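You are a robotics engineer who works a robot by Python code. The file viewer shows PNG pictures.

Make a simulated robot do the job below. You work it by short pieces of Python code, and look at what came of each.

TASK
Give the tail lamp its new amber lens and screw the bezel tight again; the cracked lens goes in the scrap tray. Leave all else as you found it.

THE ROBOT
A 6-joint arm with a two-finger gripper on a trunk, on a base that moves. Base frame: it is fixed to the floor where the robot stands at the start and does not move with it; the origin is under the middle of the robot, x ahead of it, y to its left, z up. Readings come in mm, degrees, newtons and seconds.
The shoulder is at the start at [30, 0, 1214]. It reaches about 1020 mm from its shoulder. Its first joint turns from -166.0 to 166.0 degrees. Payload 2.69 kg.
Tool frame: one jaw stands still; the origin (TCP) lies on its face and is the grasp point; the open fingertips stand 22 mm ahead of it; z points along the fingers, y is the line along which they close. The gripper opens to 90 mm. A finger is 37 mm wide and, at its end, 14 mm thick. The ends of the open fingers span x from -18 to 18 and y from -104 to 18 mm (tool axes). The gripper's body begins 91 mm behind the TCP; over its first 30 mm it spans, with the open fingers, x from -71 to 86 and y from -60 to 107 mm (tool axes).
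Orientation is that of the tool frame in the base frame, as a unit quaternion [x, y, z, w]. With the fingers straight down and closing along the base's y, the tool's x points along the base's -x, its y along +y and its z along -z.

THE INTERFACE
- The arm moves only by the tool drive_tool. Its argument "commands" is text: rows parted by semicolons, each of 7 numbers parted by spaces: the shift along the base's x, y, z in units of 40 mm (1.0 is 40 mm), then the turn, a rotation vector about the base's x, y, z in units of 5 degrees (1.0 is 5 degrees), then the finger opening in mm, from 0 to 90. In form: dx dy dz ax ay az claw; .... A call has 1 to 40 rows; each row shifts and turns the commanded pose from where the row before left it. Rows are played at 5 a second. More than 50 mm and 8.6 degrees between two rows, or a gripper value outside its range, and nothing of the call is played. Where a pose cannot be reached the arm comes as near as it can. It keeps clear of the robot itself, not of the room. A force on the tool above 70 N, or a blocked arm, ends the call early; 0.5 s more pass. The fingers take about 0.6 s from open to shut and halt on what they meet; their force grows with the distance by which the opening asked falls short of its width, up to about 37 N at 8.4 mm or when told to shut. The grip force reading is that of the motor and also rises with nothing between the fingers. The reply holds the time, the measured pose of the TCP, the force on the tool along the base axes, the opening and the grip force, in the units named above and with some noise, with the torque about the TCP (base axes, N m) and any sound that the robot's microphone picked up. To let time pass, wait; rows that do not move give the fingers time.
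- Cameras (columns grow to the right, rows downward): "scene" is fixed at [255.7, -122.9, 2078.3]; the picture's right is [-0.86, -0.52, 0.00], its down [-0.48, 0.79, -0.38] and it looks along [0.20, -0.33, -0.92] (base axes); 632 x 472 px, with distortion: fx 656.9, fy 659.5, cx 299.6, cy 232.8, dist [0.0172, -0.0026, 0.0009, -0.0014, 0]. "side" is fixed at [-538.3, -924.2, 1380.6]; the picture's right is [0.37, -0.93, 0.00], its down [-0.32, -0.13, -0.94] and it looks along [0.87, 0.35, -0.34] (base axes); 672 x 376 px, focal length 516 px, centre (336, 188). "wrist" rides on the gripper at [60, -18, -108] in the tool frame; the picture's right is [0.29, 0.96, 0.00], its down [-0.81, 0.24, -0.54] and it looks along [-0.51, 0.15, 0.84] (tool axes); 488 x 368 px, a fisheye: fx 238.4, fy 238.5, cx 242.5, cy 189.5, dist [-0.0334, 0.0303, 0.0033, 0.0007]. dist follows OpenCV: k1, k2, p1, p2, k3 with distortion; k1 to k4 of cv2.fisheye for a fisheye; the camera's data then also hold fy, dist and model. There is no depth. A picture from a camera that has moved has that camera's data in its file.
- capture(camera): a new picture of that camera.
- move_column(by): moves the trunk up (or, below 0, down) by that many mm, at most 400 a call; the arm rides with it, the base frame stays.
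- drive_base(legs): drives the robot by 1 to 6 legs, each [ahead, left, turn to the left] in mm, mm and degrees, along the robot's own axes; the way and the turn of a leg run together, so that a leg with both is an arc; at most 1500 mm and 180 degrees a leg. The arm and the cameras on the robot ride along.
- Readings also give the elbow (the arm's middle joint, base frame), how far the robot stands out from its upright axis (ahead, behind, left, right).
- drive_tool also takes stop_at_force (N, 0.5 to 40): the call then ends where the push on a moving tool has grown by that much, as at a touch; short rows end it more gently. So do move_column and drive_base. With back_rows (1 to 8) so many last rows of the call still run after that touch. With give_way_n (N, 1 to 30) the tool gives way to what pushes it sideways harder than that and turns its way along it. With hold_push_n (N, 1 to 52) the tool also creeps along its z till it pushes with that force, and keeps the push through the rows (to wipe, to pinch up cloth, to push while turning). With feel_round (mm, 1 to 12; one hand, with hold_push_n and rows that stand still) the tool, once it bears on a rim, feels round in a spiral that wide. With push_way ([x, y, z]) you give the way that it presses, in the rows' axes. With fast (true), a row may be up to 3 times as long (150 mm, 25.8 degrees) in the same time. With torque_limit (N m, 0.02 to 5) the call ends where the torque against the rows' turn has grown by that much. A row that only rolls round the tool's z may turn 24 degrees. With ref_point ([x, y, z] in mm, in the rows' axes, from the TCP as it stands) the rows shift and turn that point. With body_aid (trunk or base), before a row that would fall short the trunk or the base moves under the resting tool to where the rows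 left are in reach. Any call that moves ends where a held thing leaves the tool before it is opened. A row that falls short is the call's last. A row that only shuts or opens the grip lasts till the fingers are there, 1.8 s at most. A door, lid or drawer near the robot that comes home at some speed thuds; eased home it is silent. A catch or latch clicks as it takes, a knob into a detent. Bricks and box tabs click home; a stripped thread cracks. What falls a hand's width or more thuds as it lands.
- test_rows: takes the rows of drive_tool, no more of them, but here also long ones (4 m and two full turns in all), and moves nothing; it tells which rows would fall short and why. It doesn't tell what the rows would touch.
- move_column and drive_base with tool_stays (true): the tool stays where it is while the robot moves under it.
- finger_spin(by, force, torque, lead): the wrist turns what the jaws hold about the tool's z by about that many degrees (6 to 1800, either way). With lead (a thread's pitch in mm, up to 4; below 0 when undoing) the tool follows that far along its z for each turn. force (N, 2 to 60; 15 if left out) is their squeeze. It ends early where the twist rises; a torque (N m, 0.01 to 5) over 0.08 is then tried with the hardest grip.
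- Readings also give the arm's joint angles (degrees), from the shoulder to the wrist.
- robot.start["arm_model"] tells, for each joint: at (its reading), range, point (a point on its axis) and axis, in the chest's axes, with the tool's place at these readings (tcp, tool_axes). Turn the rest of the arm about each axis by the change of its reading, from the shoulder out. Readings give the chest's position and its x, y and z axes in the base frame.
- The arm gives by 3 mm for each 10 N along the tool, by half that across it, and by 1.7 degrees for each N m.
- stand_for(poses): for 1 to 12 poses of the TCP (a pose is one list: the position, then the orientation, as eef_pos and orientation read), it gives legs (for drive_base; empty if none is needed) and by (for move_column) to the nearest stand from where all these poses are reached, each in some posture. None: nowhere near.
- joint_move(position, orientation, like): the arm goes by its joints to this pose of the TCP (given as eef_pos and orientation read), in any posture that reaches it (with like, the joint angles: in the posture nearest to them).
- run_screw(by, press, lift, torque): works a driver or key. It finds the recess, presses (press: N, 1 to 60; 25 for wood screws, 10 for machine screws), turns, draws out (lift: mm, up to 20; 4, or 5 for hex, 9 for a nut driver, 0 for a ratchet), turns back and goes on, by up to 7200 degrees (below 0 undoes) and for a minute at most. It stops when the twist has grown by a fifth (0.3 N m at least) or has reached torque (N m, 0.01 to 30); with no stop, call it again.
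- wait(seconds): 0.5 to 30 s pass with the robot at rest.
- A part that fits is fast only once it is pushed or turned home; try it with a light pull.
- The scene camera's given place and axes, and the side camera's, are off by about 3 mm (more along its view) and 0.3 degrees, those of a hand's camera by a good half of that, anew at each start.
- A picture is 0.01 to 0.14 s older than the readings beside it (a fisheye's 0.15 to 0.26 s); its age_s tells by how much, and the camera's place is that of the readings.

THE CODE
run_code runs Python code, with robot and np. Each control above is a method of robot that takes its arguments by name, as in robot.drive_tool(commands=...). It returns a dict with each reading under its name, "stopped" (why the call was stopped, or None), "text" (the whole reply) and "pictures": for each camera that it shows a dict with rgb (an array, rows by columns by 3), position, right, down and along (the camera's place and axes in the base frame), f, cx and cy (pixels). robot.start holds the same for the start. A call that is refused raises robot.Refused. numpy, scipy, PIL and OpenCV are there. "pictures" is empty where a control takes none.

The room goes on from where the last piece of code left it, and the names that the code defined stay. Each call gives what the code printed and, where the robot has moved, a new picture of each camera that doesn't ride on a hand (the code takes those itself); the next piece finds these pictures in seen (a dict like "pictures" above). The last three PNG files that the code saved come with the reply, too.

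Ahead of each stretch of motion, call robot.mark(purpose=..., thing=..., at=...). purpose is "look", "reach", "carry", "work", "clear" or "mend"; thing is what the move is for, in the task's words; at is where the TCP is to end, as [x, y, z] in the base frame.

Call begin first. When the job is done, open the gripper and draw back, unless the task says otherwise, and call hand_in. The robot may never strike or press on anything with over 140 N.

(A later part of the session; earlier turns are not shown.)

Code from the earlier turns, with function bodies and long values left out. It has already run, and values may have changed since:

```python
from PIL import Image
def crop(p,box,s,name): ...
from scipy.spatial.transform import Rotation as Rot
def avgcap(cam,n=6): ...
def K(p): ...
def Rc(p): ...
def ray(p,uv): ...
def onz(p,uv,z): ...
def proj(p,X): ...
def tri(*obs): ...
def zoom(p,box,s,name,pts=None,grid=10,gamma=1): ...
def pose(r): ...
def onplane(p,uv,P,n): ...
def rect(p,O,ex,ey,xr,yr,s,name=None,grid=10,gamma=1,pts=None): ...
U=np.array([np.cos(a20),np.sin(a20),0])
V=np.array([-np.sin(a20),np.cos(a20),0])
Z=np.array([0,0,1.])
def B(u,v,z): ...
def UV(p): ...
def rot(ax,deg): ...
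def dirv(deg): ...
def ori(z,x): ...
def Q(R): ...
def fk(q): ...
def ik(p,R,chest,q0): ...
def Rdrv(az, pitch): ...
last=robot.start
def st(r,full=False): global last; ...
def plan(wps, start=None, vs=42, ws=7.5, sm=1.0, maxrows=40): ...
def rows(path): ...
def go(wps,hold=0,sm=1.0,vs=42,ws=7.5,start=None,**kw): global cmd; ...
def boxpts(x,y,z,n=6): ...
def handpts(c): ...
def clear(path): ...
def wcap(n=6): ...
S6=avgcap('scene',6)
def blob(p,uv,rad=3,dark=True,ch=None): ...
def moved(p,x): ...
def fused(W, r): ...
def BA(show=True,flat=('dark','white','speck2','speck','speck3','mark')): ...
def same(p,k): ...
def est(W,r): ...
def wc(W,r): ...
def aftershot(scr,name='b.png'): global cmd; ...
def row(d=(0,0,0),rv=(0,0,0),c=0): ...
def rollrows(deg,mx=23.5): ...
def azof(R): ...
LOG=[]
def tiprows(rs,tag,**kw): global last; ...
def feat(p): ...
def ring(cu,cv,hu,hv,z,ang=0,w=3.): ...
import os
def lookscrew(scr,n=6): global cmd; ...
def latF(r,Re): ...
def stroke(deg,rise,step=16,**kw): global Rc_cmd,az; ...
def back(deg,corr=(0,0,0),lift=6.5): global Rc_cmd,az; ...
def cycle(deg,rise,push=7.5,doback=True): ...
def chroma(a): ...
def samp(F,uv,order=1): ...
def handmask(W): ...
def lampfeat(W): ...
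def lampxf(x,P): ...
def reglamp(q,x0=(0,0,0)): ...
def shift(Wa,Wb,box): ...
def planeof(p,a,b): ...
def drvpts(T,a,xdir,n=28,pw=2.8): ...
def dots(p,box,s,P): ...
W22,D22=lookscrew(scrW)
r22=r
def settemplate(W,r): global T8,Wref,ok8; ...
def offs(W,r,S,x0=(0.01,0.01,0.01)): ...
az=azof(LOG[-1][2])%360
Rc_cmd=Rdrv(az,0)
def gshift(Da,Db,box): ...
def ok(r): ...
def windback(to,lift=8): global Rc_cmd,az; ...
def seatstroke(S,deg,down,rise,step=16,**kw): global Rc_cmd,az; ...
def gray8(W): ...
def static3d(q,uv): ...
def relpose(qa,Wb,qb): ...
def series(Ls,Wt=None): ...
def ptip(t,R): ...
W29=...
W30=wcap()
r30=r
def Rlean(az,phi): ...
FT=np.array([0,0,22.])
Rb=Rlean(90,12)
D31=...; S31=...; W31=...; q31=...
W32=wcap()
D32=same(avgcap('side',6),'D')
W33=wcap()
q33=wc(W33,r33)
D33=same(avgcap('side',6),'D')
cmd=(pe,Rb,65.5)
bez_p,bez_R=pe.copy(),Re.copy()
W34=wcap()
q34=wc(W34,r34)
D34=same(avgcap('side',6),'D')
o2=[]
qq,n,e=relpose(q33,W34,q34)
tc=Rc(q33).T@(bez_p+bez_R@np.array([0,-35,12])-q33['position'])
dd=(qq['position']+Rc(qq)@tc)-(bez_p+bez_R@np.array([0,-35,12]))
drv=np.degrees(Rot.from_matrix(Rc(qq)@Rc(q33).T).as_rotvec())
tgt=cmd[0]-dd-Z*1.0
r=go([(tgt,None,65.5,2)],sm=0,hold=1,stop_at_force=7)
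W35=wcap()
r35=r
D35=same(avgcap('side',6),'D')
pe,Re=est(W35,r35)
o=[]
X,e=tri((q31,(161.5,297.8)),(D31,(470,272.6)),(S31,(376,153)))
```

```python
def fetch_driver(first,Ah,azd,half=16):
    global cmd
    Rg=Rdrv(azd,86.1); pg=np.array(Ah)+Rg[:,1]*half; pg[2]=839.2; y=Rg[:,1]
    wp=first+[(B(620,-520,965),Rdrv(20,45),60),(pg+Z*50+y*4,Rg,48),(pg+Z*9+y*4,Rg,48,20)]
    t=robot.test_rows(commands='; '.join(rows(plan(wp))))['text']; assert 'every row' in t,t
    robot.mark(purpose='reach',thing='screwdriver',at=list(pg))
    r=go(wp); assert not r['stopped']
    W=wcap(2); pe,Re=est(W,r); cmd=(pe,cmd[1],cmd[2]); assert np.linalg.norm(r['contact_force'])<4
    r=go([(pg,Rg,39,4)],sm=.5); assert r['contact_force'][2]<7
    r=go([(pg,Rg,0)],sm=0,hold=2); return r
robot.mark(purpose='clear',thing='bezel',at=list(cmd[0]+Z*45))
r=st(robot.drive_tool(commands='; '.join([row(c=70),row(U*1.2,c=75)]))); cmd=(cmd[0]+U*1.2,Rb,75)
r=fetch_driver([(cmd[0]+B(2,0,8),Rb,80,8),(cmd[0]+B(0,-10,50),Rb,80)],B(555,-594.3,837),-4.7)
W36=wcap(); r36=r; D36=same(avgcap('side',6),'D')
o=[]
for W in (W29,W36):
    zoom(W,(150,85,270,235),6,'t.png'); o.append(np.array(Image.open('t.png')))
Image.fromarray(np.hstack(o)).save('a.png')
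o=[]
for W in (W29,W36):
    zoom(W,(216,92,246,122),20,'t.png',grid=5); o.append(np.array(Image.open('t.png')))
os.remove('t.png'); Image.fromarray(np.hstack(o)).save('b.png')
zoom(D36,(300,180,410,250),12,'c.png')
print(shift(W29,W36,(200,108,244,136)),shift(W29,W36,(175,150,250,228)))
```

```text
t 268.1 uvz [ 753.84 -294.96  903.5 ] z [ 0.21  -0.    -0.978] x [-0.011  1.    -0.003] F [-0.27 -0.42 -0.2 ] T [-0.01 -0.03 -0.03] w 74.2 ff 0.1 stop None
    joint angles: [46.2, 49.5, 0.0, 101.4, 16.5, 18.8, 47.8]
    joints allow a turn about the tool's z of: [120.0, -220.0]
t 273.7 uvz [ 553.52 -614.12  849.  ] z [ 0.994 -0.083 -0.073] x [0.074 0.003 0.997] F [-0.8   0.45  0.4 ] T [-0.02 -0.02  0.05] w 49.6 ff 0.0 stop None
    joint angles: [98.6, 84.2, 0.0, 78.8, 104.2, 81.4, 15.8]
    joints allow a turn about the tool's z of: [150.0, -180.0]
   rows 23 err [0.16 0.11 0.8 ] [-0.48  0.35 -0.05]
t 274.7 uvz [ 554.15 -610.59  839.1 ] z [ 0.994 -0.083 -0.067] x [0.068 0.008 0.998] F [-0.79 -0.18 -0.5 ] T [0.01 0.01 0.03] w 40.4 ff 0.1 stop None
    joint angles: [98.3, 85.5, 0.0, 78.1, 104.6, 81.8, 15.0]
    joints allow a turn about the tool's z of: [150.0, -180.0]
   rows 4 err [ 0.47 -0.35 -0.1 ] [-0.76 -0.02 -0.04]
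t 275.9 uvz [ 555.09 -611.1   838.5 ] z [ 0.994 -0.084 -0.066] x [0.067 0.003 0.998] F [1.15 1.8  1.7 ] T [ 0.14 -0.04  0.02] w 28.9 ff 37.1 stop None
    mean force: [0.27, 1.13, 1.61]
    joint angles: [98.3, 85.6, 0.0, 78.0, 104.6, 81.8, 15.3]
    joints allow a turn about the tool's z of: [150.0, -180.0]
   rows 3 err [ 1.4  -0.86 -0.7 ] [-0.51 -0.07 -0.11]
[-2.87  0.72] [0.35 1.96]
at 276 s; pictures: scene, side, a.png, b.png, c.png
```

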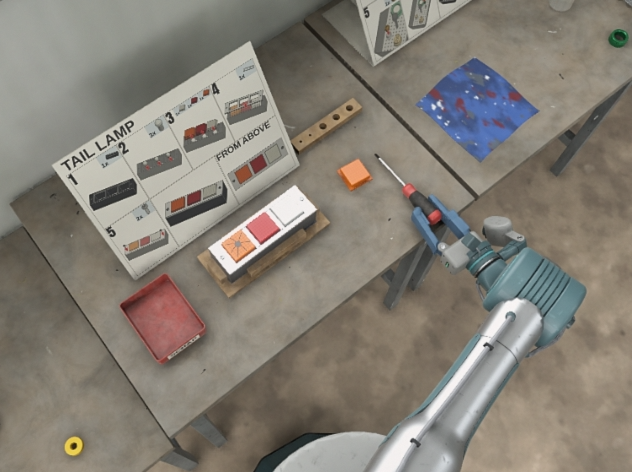

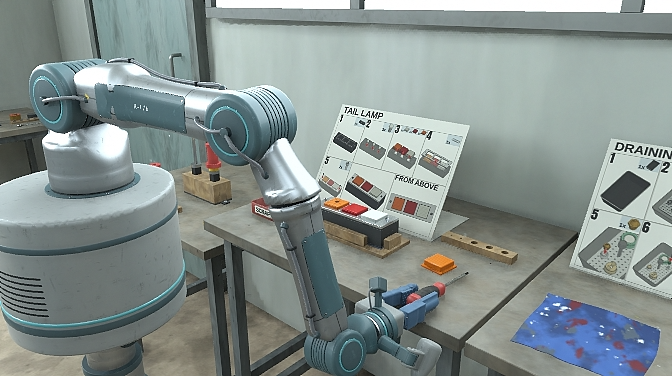

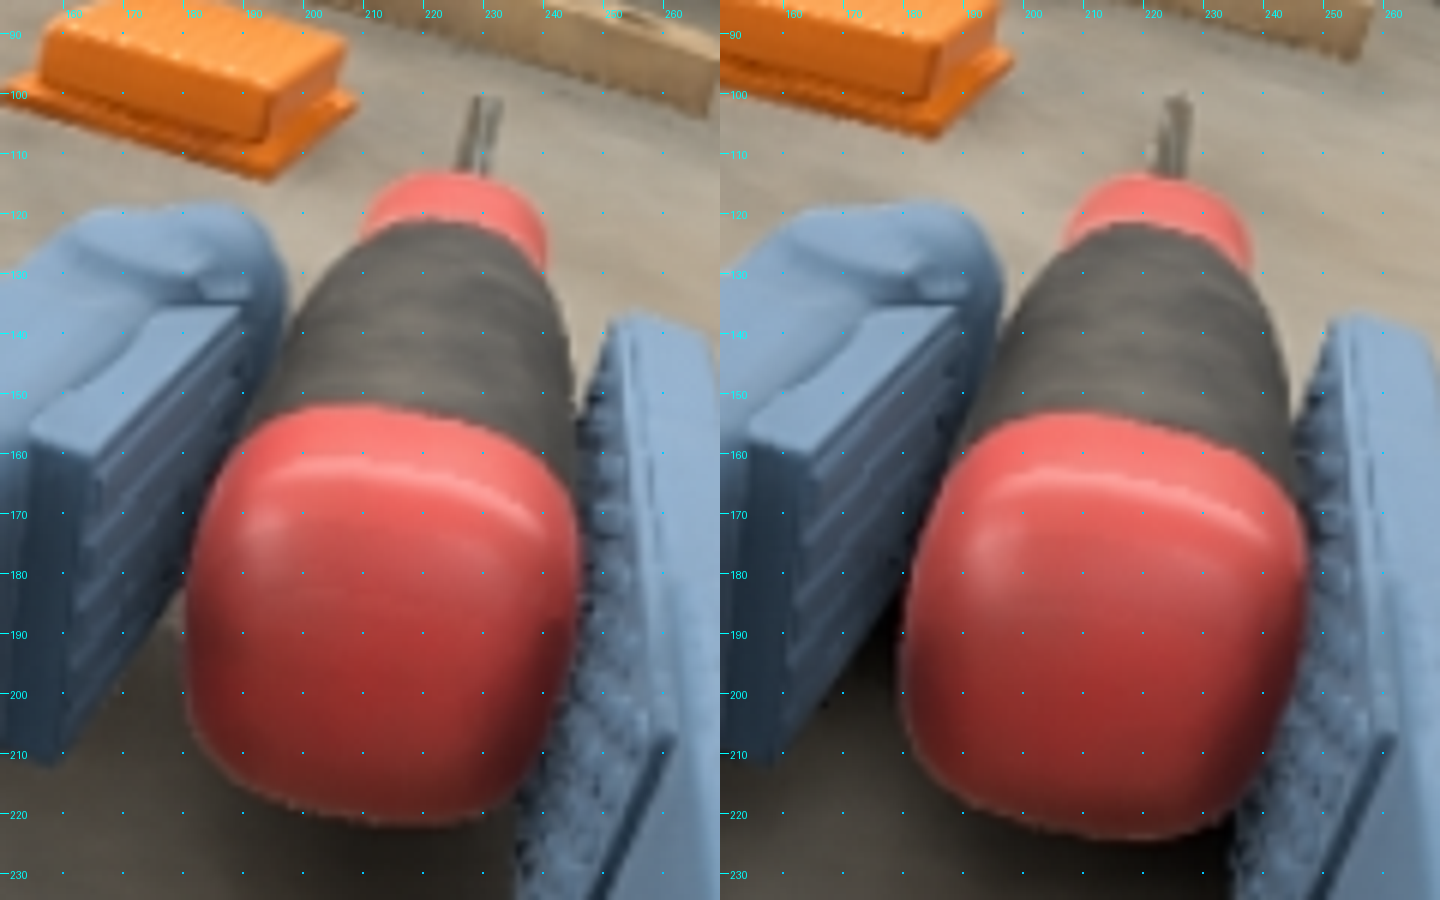

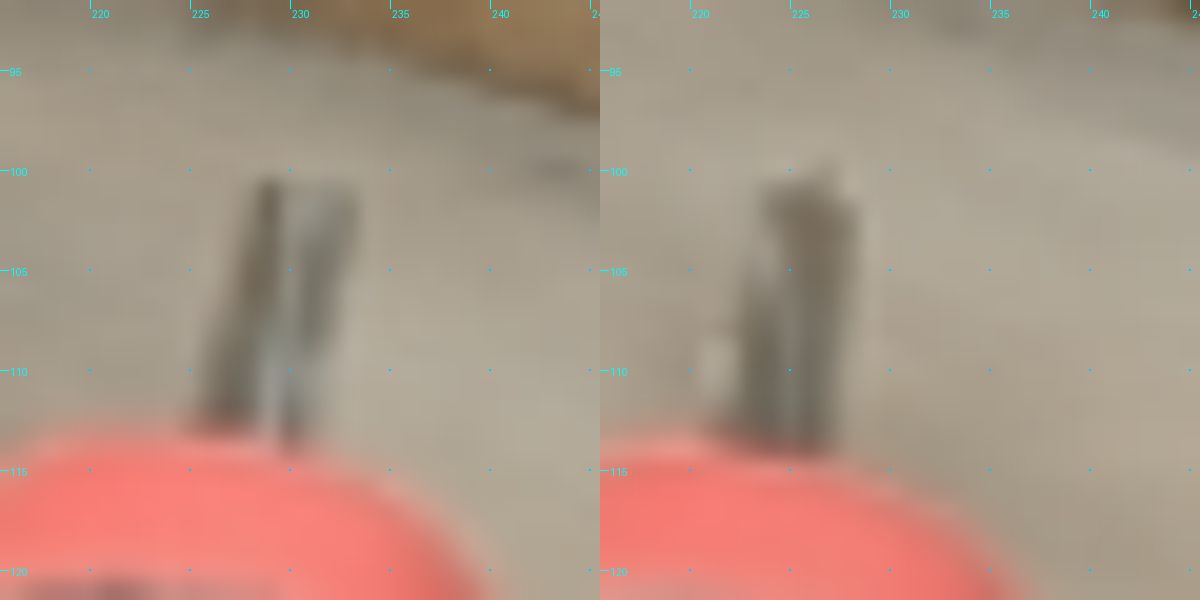

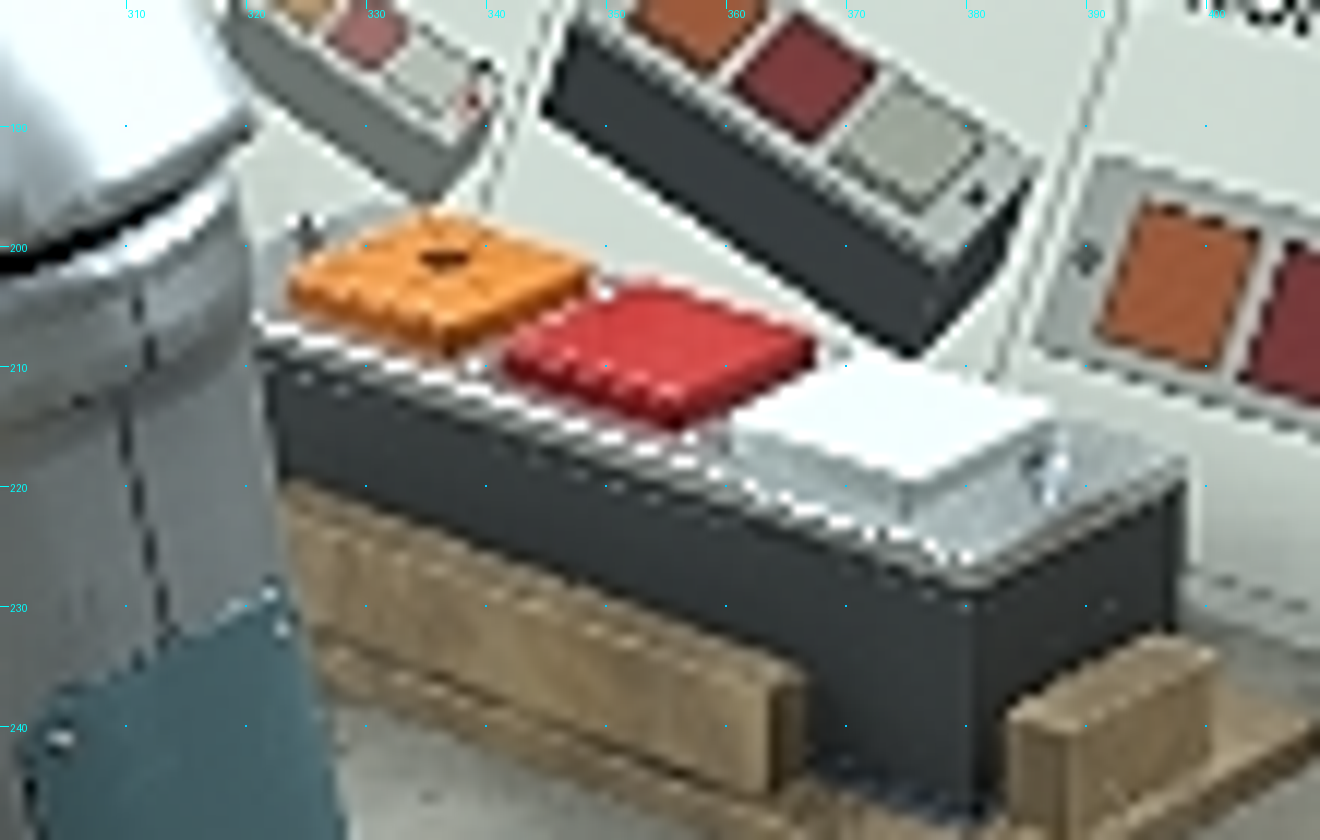

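```python
pe,Re=est(W36,r36); cen=pe+Re@np.array([-1.5,-15,0]); dR=rot(Re[:,2],7)
pn=cen+dR@(pe-cen)+V*1.0; Rn=dR@Re; print(UV(pn-pe))
rv=np.degrees(Rot.from_matrix(dR).as_rotvec())
r=st(robot.drive_tool(commands='; '.join([row(c=34),row((pn-pe)/2,rv/2,34),row((pn-pe)/2,rv/2,34),row(c=34),row(c=0),row(c=0),row(c=0)])))
W37=wcap(); r37=r; pe,Re=est(W37,r37); cmd=(pe,Re,0)
o=[]
for W in (W29,W37):
    zoom(W,(150,85,270,235),6,'t.png'); o.append(np.array(Image.open('t.png')))
Image.fromarray(np.hstack(o)).save('a.png')
o=[]
for W in (W29,W37):
    zoom(W,(216,92,246,122),20,'t.png',grid=5); o.append(np.array(Image.open('t.png')))
os.remove('t.png'); Image.fromarray(np.hstack(o)).save('b.png')
print(shift(W29,W37,(200,108,244,136)),shift(W29,W37,(175,150,250,228)))
```

```text
[-0.13  0.92 -1.83]
t 278.1 uvz [ 555.79 -608.93  837.2 ] z [ 0.994 -0.082 -0.074] x [ 0.064 -0.118  0.991] F [-0.2   0.25  2.  ] T [-0.02  0.06  0.01] w 28.7 ff 36.8 stop None
    mean force: [-0.42, -0.63, 1.77]
    joint angles: [98.3, 85.4, 0.0, 78.3, 104.5, 81.5, 22.0]
    joints allow a turn about the tool's z of: [150.0, -190.0]
[-1.23  1.44] [-0.41  3.18]
at 278 s; pictures: scene, side, a.png, b.png
```

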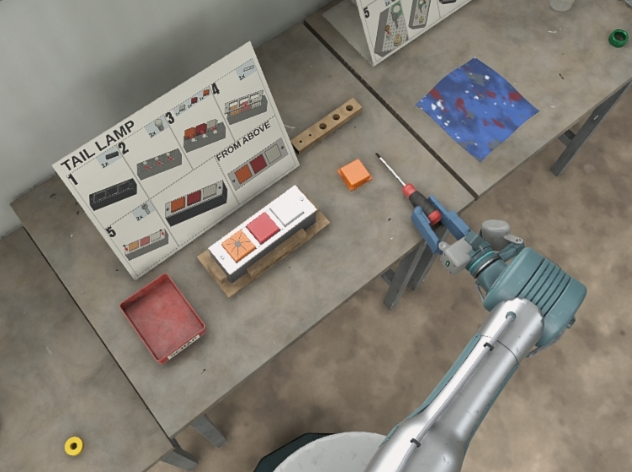

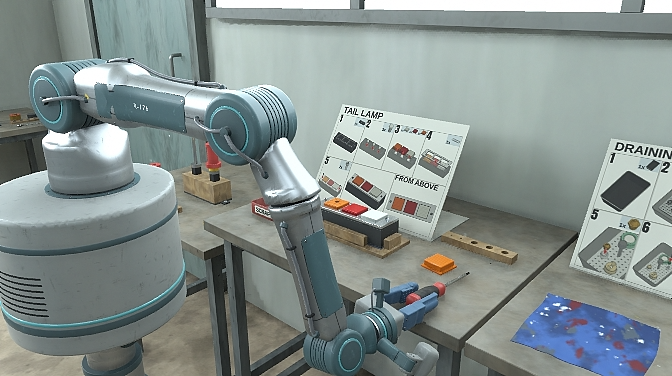

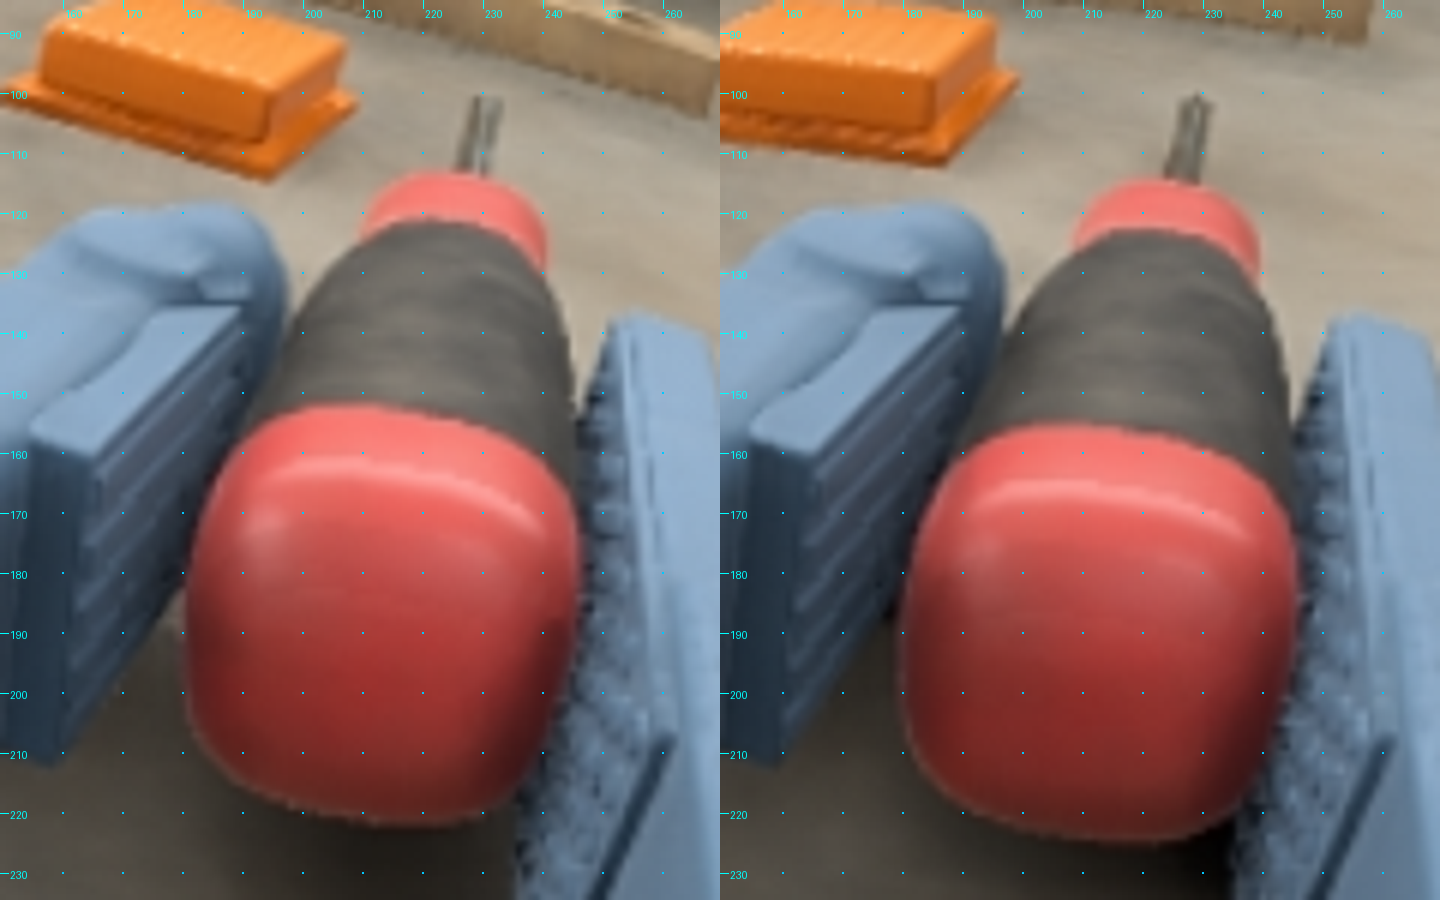

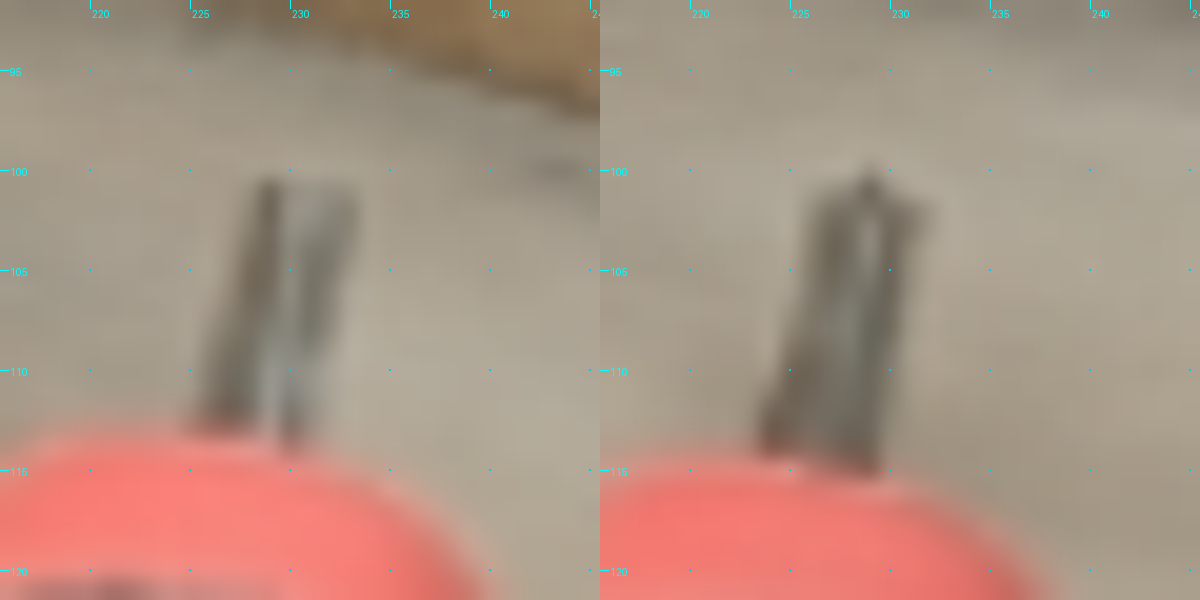

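```python
tipT=np.array([-1.55,-18.2,176.2]); tipPx=(228.7,102.2)
def to_screw(scr,zh,name):
    global az,Rc_cmd
    az=7.5; Rv=Rdrv(az,0); pv=np.array([scr[0],scr[1],zh])-Rv@tipT; p0_=cmd[0]
    wp=[(p0_+B(0,0,50),cmd[1],0,25),(B(595,-565,1020),Rdrv(0,55)),(pv+B(-8,-25,35),Rdrv(az,3)),(pv,Rv,0,20)]
    t=robot.test_rows(commands='; '.join(rows(plan(wp))))['text']; assert 'every row' in t,t
    robot.mark(purpose='carry',thing='screwdriver',at=list(pv))
    r=go(wp,hold=1); Rc_cmd=Rv; return r
scrW=B(722,-392.8,890)
r=to_screw(scrW,901,'')
W38,D38=lookscrew(scrW); r38=r
print(shift(W37,W38,(200,108,244,136)),shift(W37,W38,(175,150,250,228)))
settemplate(W22,r22); Wref=W37; SW=(721.8,-393.3)
print(offs(W38,r38,SW))
zoom(W38,(205,75,260,125),16,'b.png',grid=5,pts=[tipPx])
```

```text
t 282.6 uvz [ 724.32 -411.48 1078.4 ] z [ 0.002  0.002 -1.   ] x [0.991 0.132 0.002] F [ 0.19  0.07 -1.4 ] T [-0.03 -0.01  0.  ] w 28.7 ff 37.0 stop None
    joint angles: [55.0, 40.8, 0.0, 83.1, 0.3, 55.8, 137.2]
    joints allow a turn about the tool's z of: [30.0, -310.0]
   rows 19 err [-1.59 -0.84  1.2 ] [ 0.14 -0.08  0.1 ]
[0.61 0.24] [ 0.06 -0.52]
(array([ 1.262, -3.251]), array([-2.493, -0.643,  1.357,  0.036]), np.float64(902.0290888913883), array([0.84, 0.25]))
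at 283 s; pictures: scene, side, a.png, b.png
```

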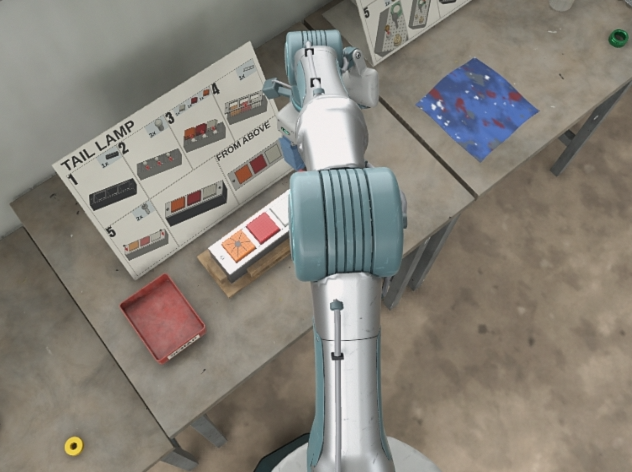

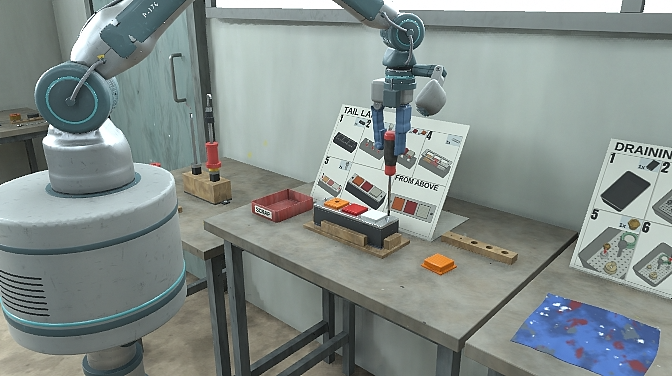

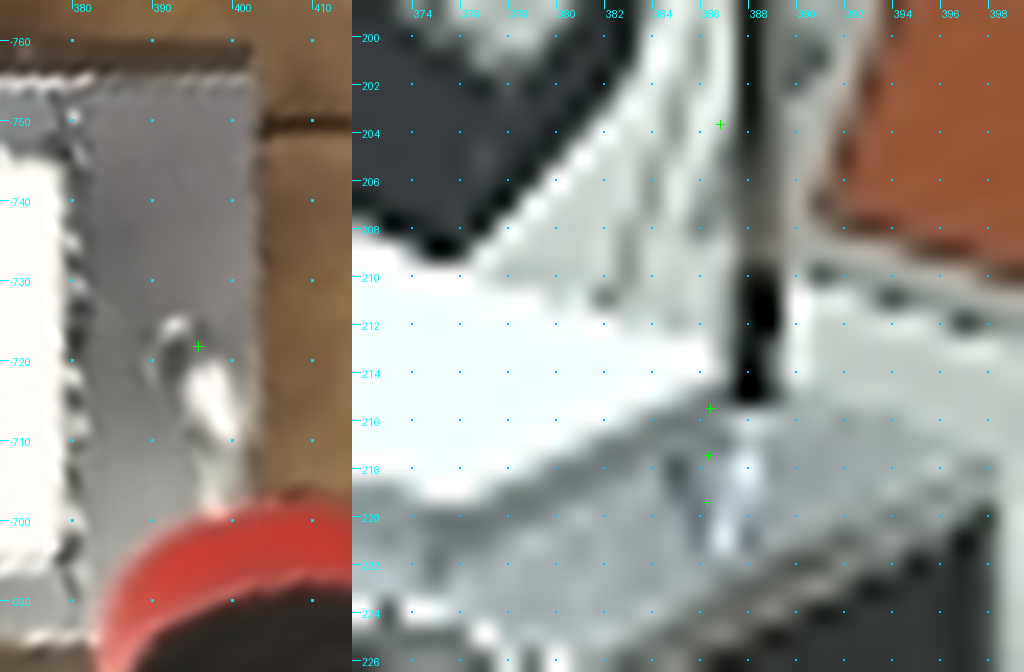

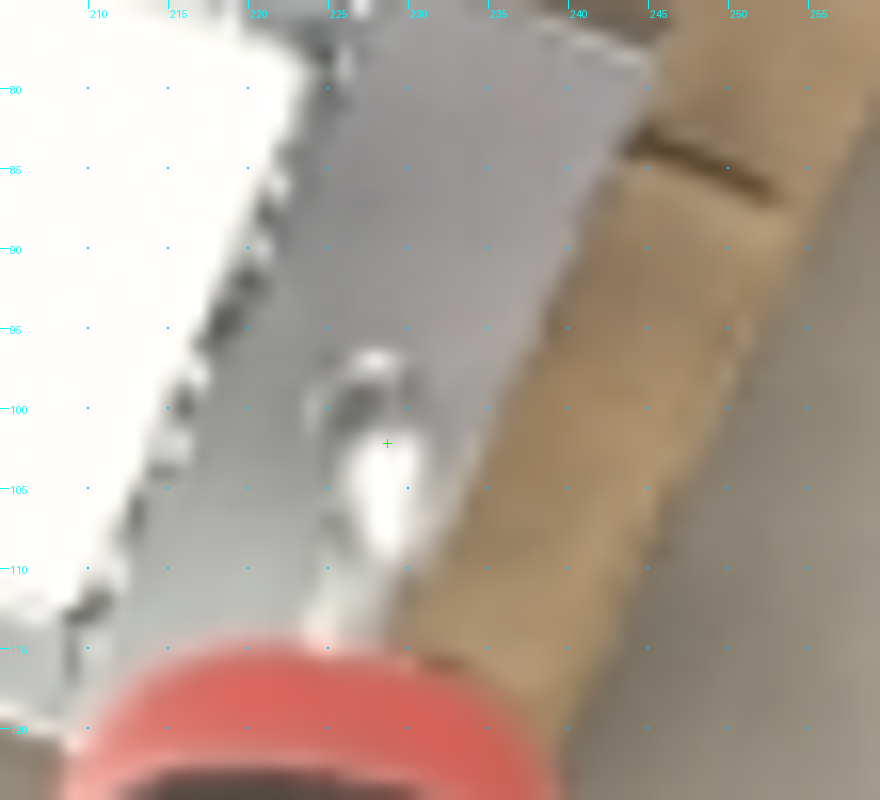

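```python
tipT=np.array([-1.55,-17.2,176.3]); tipPx=(229.5,102.5); Wref=W38
robot.mark(purpose='mend',thing='bezel screw at the white end',at=list(cmd[0]-Z*9))
r=tiprows([row(B(-1.4,3.2,-2.5))]+[row(-Z*2.3)]*4+[row()]*2,'seat'); f=latF(r,Rc_cmd); print(UV(f))
print(offs(wcap(),last,SW))
if 2.5<f[2]<18 and ok(r):
    r=tiprows([row(rv=Z*4)]*26,'bite',torque_limit=.15)
    az=azof(LOG[-1][2])%360; Rc_cmd=Rdrv(az,0); print(az,UV(latF(r,Rc_cmd)))
W39,D39=lookscrew(scrW); r39=r
print(shift(W38,W39,(200,108,244,136)),shift(W38,W39,(175,150,250,228)))
```

```text
seat t 284.1 tip [ 722.24 -391.21  892.89] lean [0.46 0.34] F [0.64 0.01 7.32] T [ 0.13 -0.07 -0.02] j7 137.0 w 28.7  []
[0.54 0.04 8.32]
(array([-0.127, -0.285]), array([-0.112,  0.212,  1.326, -0.171]), np.float64(892.887860744539), array([-0.07,  0.02]))
bite t 284.9 tip [ 720.52 -392.05  893.24] lean [-0.22  0.08] F [-0.01  0.32 -1.  ] T [-0.06 -0.02  0.02] j7 136.3 w 28.7 stopped in row 2: the torque grew by the amount asked; the commanded pose is now the measured one []
8.80671294672455 [ 0.08 -0.23  0.  ]
[ 0.07 -0.47] [ 0.24 -1.13]
at 285 s; pictures: scene, side, a.png
```

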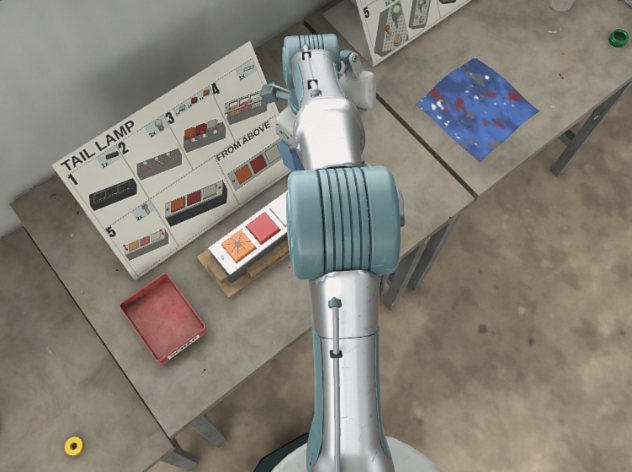

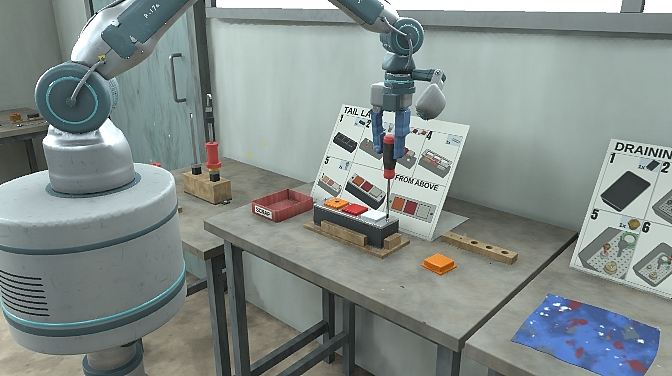

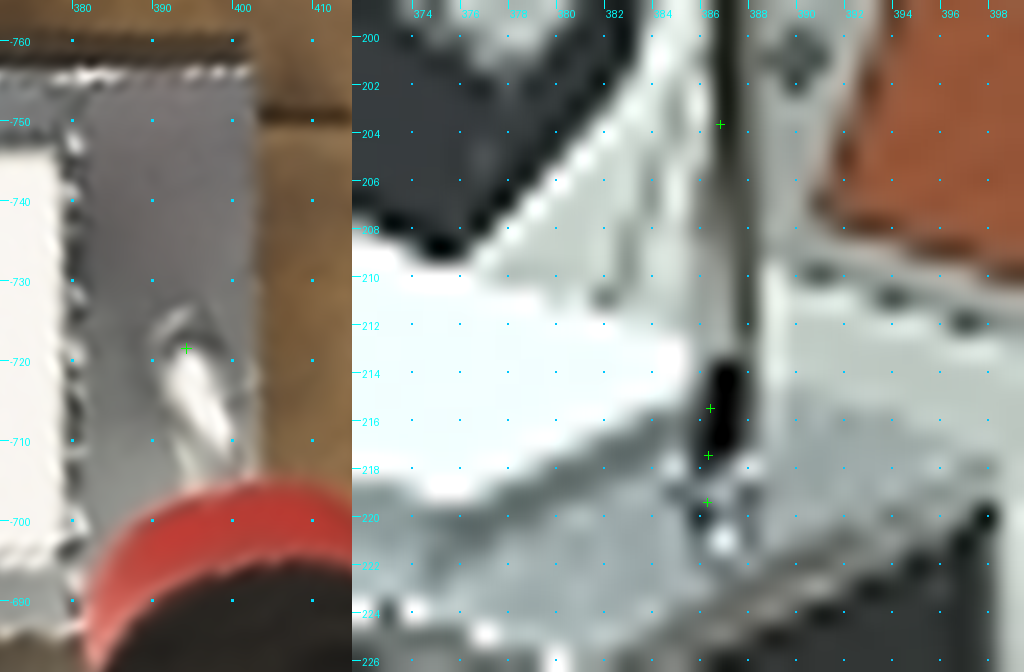

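```python
r=tiprows([row(-Z*1.3)]*2+[row(rv=-Z*3)]*8,'cw',torque_limit=.12)
az=(azof(LOG[-1][2])+90)%360-90; Rc_cmd=Rdrv(az,0); print(az,UV(latF(r,Rc_cmd)))
W40,D40=lookscrew(scrW); r40=r
print(shift(W38,W40,(200,108,244,136)),shift(W38,W40,(175,150,250,228)))
```

```text
cw t 287.7 tip [ 722.42 -390.96  892.44] lean [0.23 0.31] F [-0.85  0.01  5.7 ] T [0.11 0.04 0.04] j7 159.5 w 28.7  []
-14.986372238352061 [-0.34  0.09  6.7 ]
[ 0.09 -0.37] [ 0.36 -1.15]
at 288 s; pictures: scene, side, a.png
```

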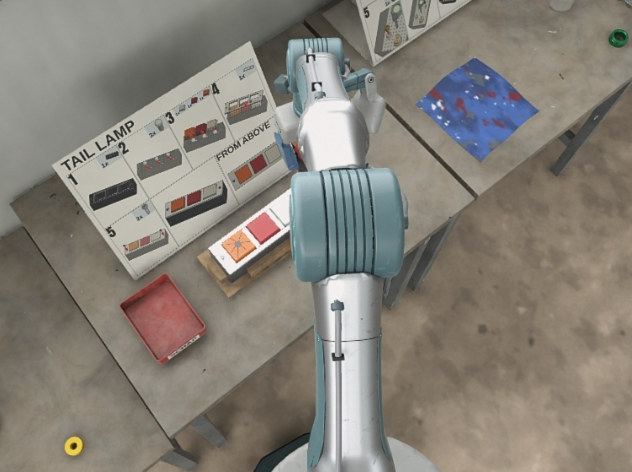

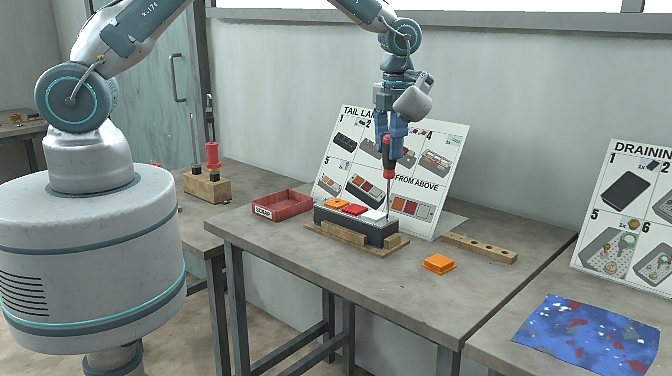

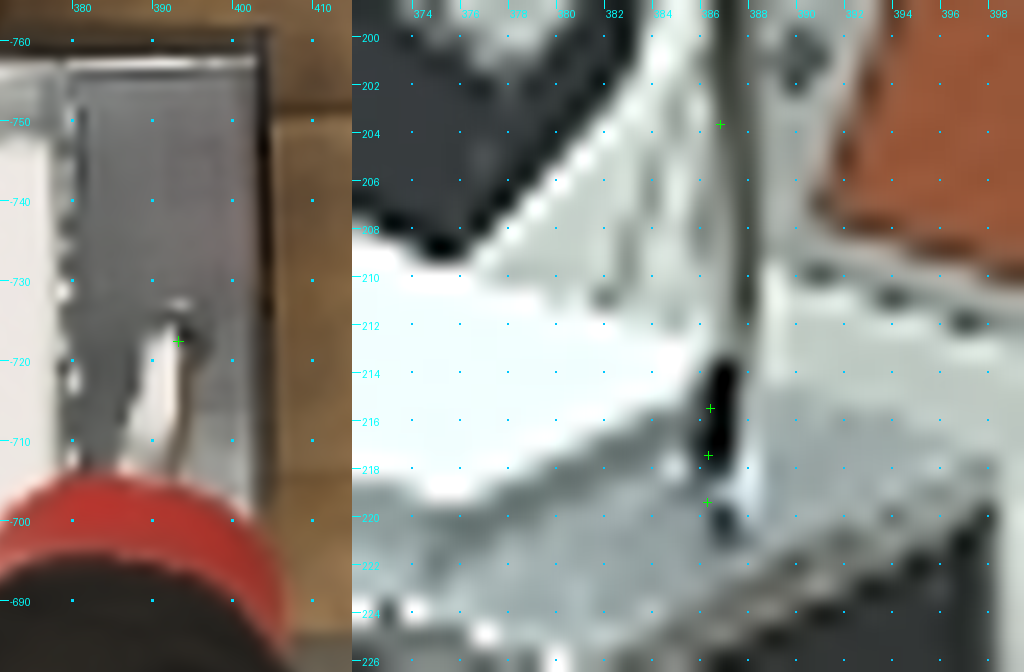

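```python
r=tiprows([row(Z*1.2)]*2+[row(rv=Z*3)]*14+[row(rv=Z*6)]*10,'ccw light',torque_limit=.15)
az=(azof(LOG[-1][2])+90)%360-90; Rc_cmd=Rdrv(az,0); print(az,UV(latF(r,Rc_cmd)))
W41,D41=lookscrew(scrW); r41=r
print(shift(W38,W41,(200,108,244,136)),shift(W38,W41,(175,150,250,228)))
```

```text
ccw light t 293.3 tip [ 720.86 -392.4   892.37] lean [0.21 0.4 ] F [ 0.56 -0.97  2.  ] T [-0.24  0.04 -0.01] j7 59.8 w 28.7  []
86.76613901225551 [-0.04 -1.35  3.  ]
[-0.29 -0.59] [ 0.28 -1.32]
at 293 s; pictures: scene, side, a.png
```

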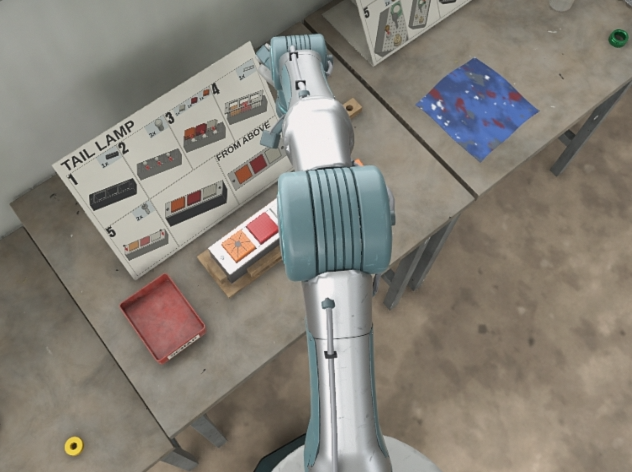

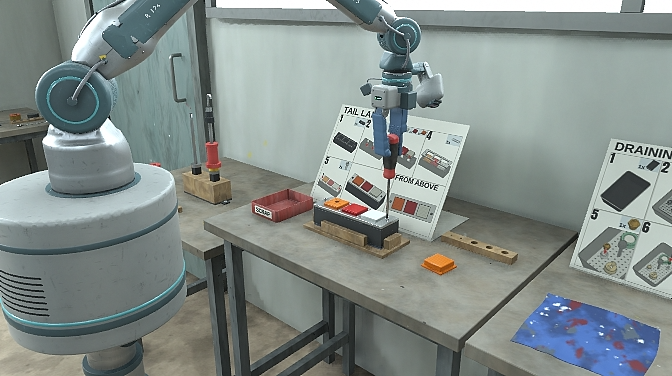

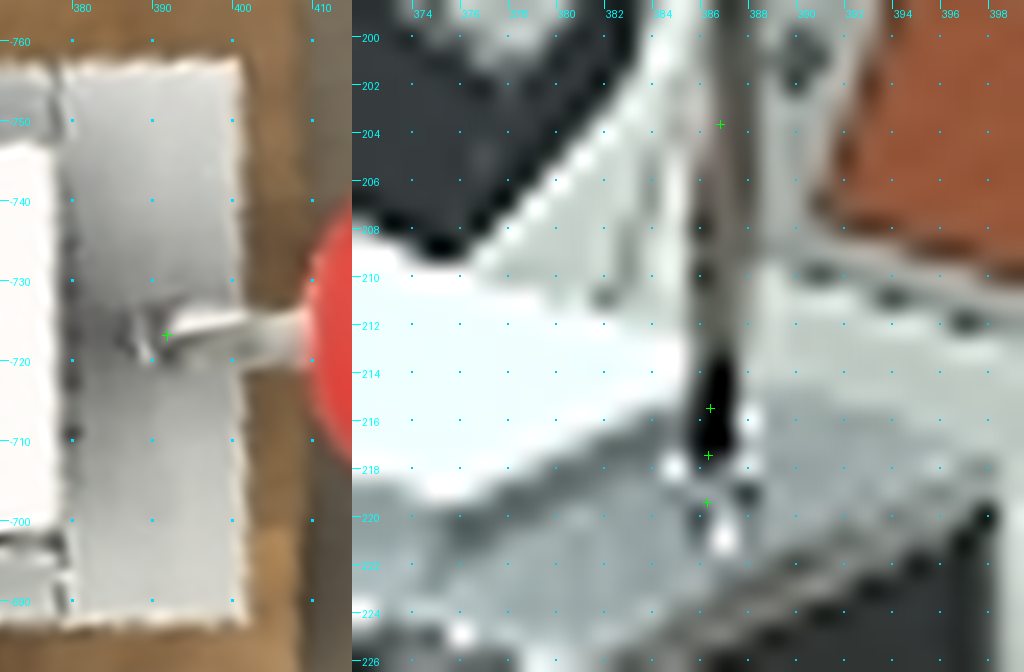

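```python
r=tiprows([row(B(0,-.4,0),Z*6)]+[row(rv=Z*8)]*24+[row()],'ccw light',torque_limit=.15)
az=azof(LOG[-1][2])%360; Rc_cmd=Rdrv(az,0); print(az,UV(latF(r,Rc_cmd)))
W42,D42=lookscrew(scrW); r42=r
for D in (D40,D41,D42): print(gshift(D39,D,(380,166,397,184)))
series([L for L in LOG if L[3]['joint angles'][6]<-110 and (130<L[3]['t']<140 or L[3]['t']>280)])
```

```text
ccw light t 298.9 tip [ 720.65 -392.38  892.42] lean [ 0.03 -0.27] F [ 0.5   1.56 -1.2 ] T [0.12 0.01 0.02] j7 -139.8 w 28.7  []
285.01445988406226 [ 0.03  0.75 -0.2 ]
[-0.21  0.11]
[ 0.13 -0.21]
[-1.82  0.2 ]
stroke 134.4 [ 719.91 -392.25  893.28] 122 0.0 F 7.4 butt [-0.  0.] collar [ 0. -0.]
ccw light 298.9 [ 721.28 -391.82  892.6 ] 121 0.076 F -0.2 butt [2.97 0.05] collar [ 3.7  -1.09]
at 299 s; pictures: scene, side, a.png
```

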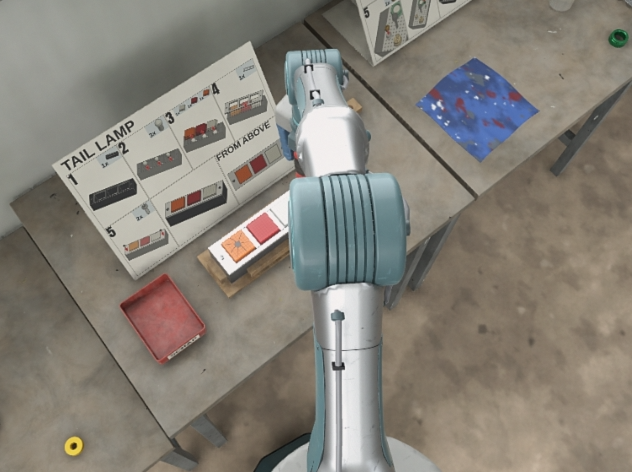

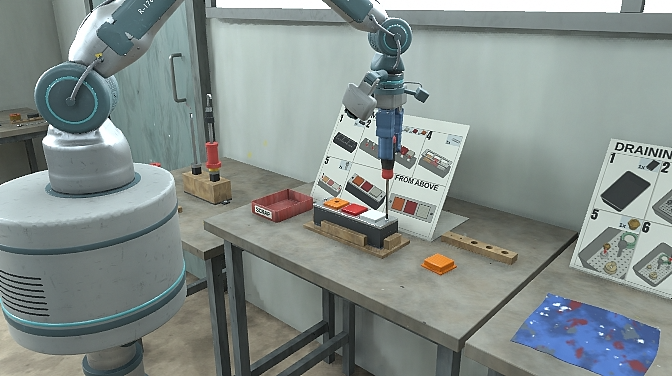

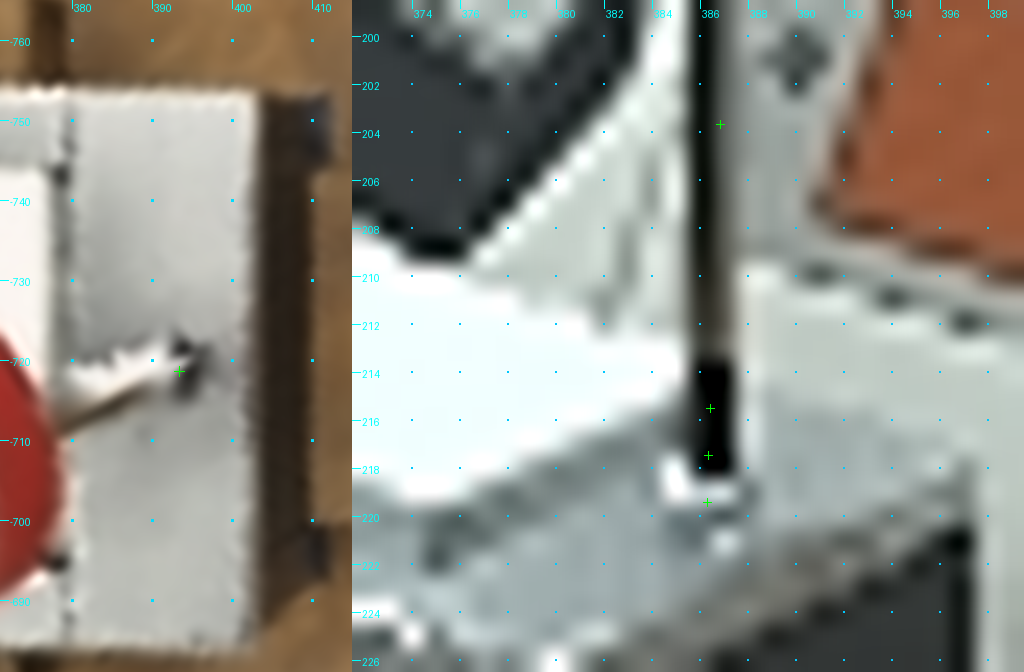

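```python
park_p,park_R=est(W37,r37)
def park(pe,az0,pg,Rg,drop=0):
    global cmd
    cmd=(pe-Z*drop,Rdrv(az0,0),0); t0=UV(pe+Rdrv(az0,0)@tipT)
    wp=[(pe+Z*22,Rdrv(az0,0),0,10)]
    for a,k in ((az0*.62,.3),(az0*.24,.65)): wp.append((ptip(B(700,t0[1]+(-500-t0[1])*k,945),Rdrv(a,0)),Rdrv(a,0)))
    wp+=[(ptip(B(715,-510,925),Rdrv(min(az0,10),22)),Rdrv(min(az0,10),22)),(B(590,-585,985),Rdrv(-3,58)),(pg+Z*50,Rg),(pg+Z*7,Rg,0,20)]
    path=plan(wp,ws=12,vs=45); t=robot.test_rows(commands='; '.join(rows(path)))['text']; assert 'every row' in t,t
    robot.mark(purpose='carry',thing='screwdriver',at=list(pg))
    r=go(wp,ws=12,vs=45,fast=True); assert ok(r)
    r=go([(cmd[0]-Z*11,None,0,2)],sm=0,stop_at_force=2.5)
    Wt=wcap(1); print(UV(est(Wt,r)[0]),UV(pg)); assert r['stopped'] and r['gripper_width']>27
    robot.mark(purpose='clear',thing='screwdriver',at=list(cmd[0]+Z*45))
    r=st(robot.drive_tool(commands='; '.join([row(c=28),row(c=32),row(-V*1,c=36),row(-V*1.5,c=40),row(c=40)]))); return r
pe,Re=est(W42,r42)
r=park(pe,az,park_p,park_R)
W43=wcap(); r43=r; pe,Re=est(W43,r43); cmd=(pe,park_R,40)
o=[]
for W in (W37,W43):
    zoom(W,(150,85,270,235),6,'t.png'); o.append(np.array(Image.open('t.png')))
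Image.fromarray(np.hstack(o)).save('a.png')
o=[]
for W in (W37,W43):
    zoom(W,(50,25,100,65),14,'t.png'); o.append(np.array(Image.open('t.png')))
os.remove('t.png'); Image.fromarray(np.hstack(o)).save('b.png')
```

```text
t 306.6 uvz [ 554.31 -609.26  844.8 ] z [ 0.995 -0.078 -0.069] x [ 0.06  -0.114  0.992] F [ 0.47  0.17 -1.3 ] T [ 0.01 -0.01  0.01] w 28.7 ff 36.6 stop None
    joint angles: [98.4, 84.7, 0.0, 78.9, 104.3, 81.8, 22.0]
    joints allow a turn about the tool's z of: [150.0, -190.0]
   rows 36 err [-0.89 -0.42  0.14] [-0.12 -0.33  0.2 ]
t 308.2 uvz [ 554.38 -609.76  838.3 ] z [ 0.995 -0.077 -0.068] x [ 0.059 -0.113  0.992] F [-0.14 -0.79 -1.3 ] T [-0.01 -0.   -0.01] w 28.7 ff 36.6 stop stopped in row 6: the force on the tool changed by as much as was asked; the commanded pose now lies on the row's line, as far along as the tool got
    joint angles: [98.2, 85.6, 0.0, 78.0, 104.4, 81.8, 22.0]
    joints allow a turn about the tool's z of: [150.0, -190.0]
    stopped in row 6: the force on the tool changed by as much as was asked; the commanded pose now lies on the row's line, as far along as the tool got
   rows 6 err [-0.81 -0.92  4.64] [-0.2  -0.35  0.29]
[ 555.29 -609.65  838.75] [ 555.2  -608.84  837.66]
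t 309.5 uvz [ 555.05 -611.01  837.5 ] z [ 0.995 -0.076 -0.072] x [ 0.063 -0.115  0.991] F [0.35 1.09 3.  ] T [-0.01  0.07 -0.03] w 39.4 ff 0.1 stop None
    joint angles: [98.3, 85.7, 0.0, 77.6, 104.2, 81.5, 22.5]
    joints allow a turn about the tool's z of: [150.0, -190.0]
at 309 s; pictures: scene, side, a.png, b.png
```

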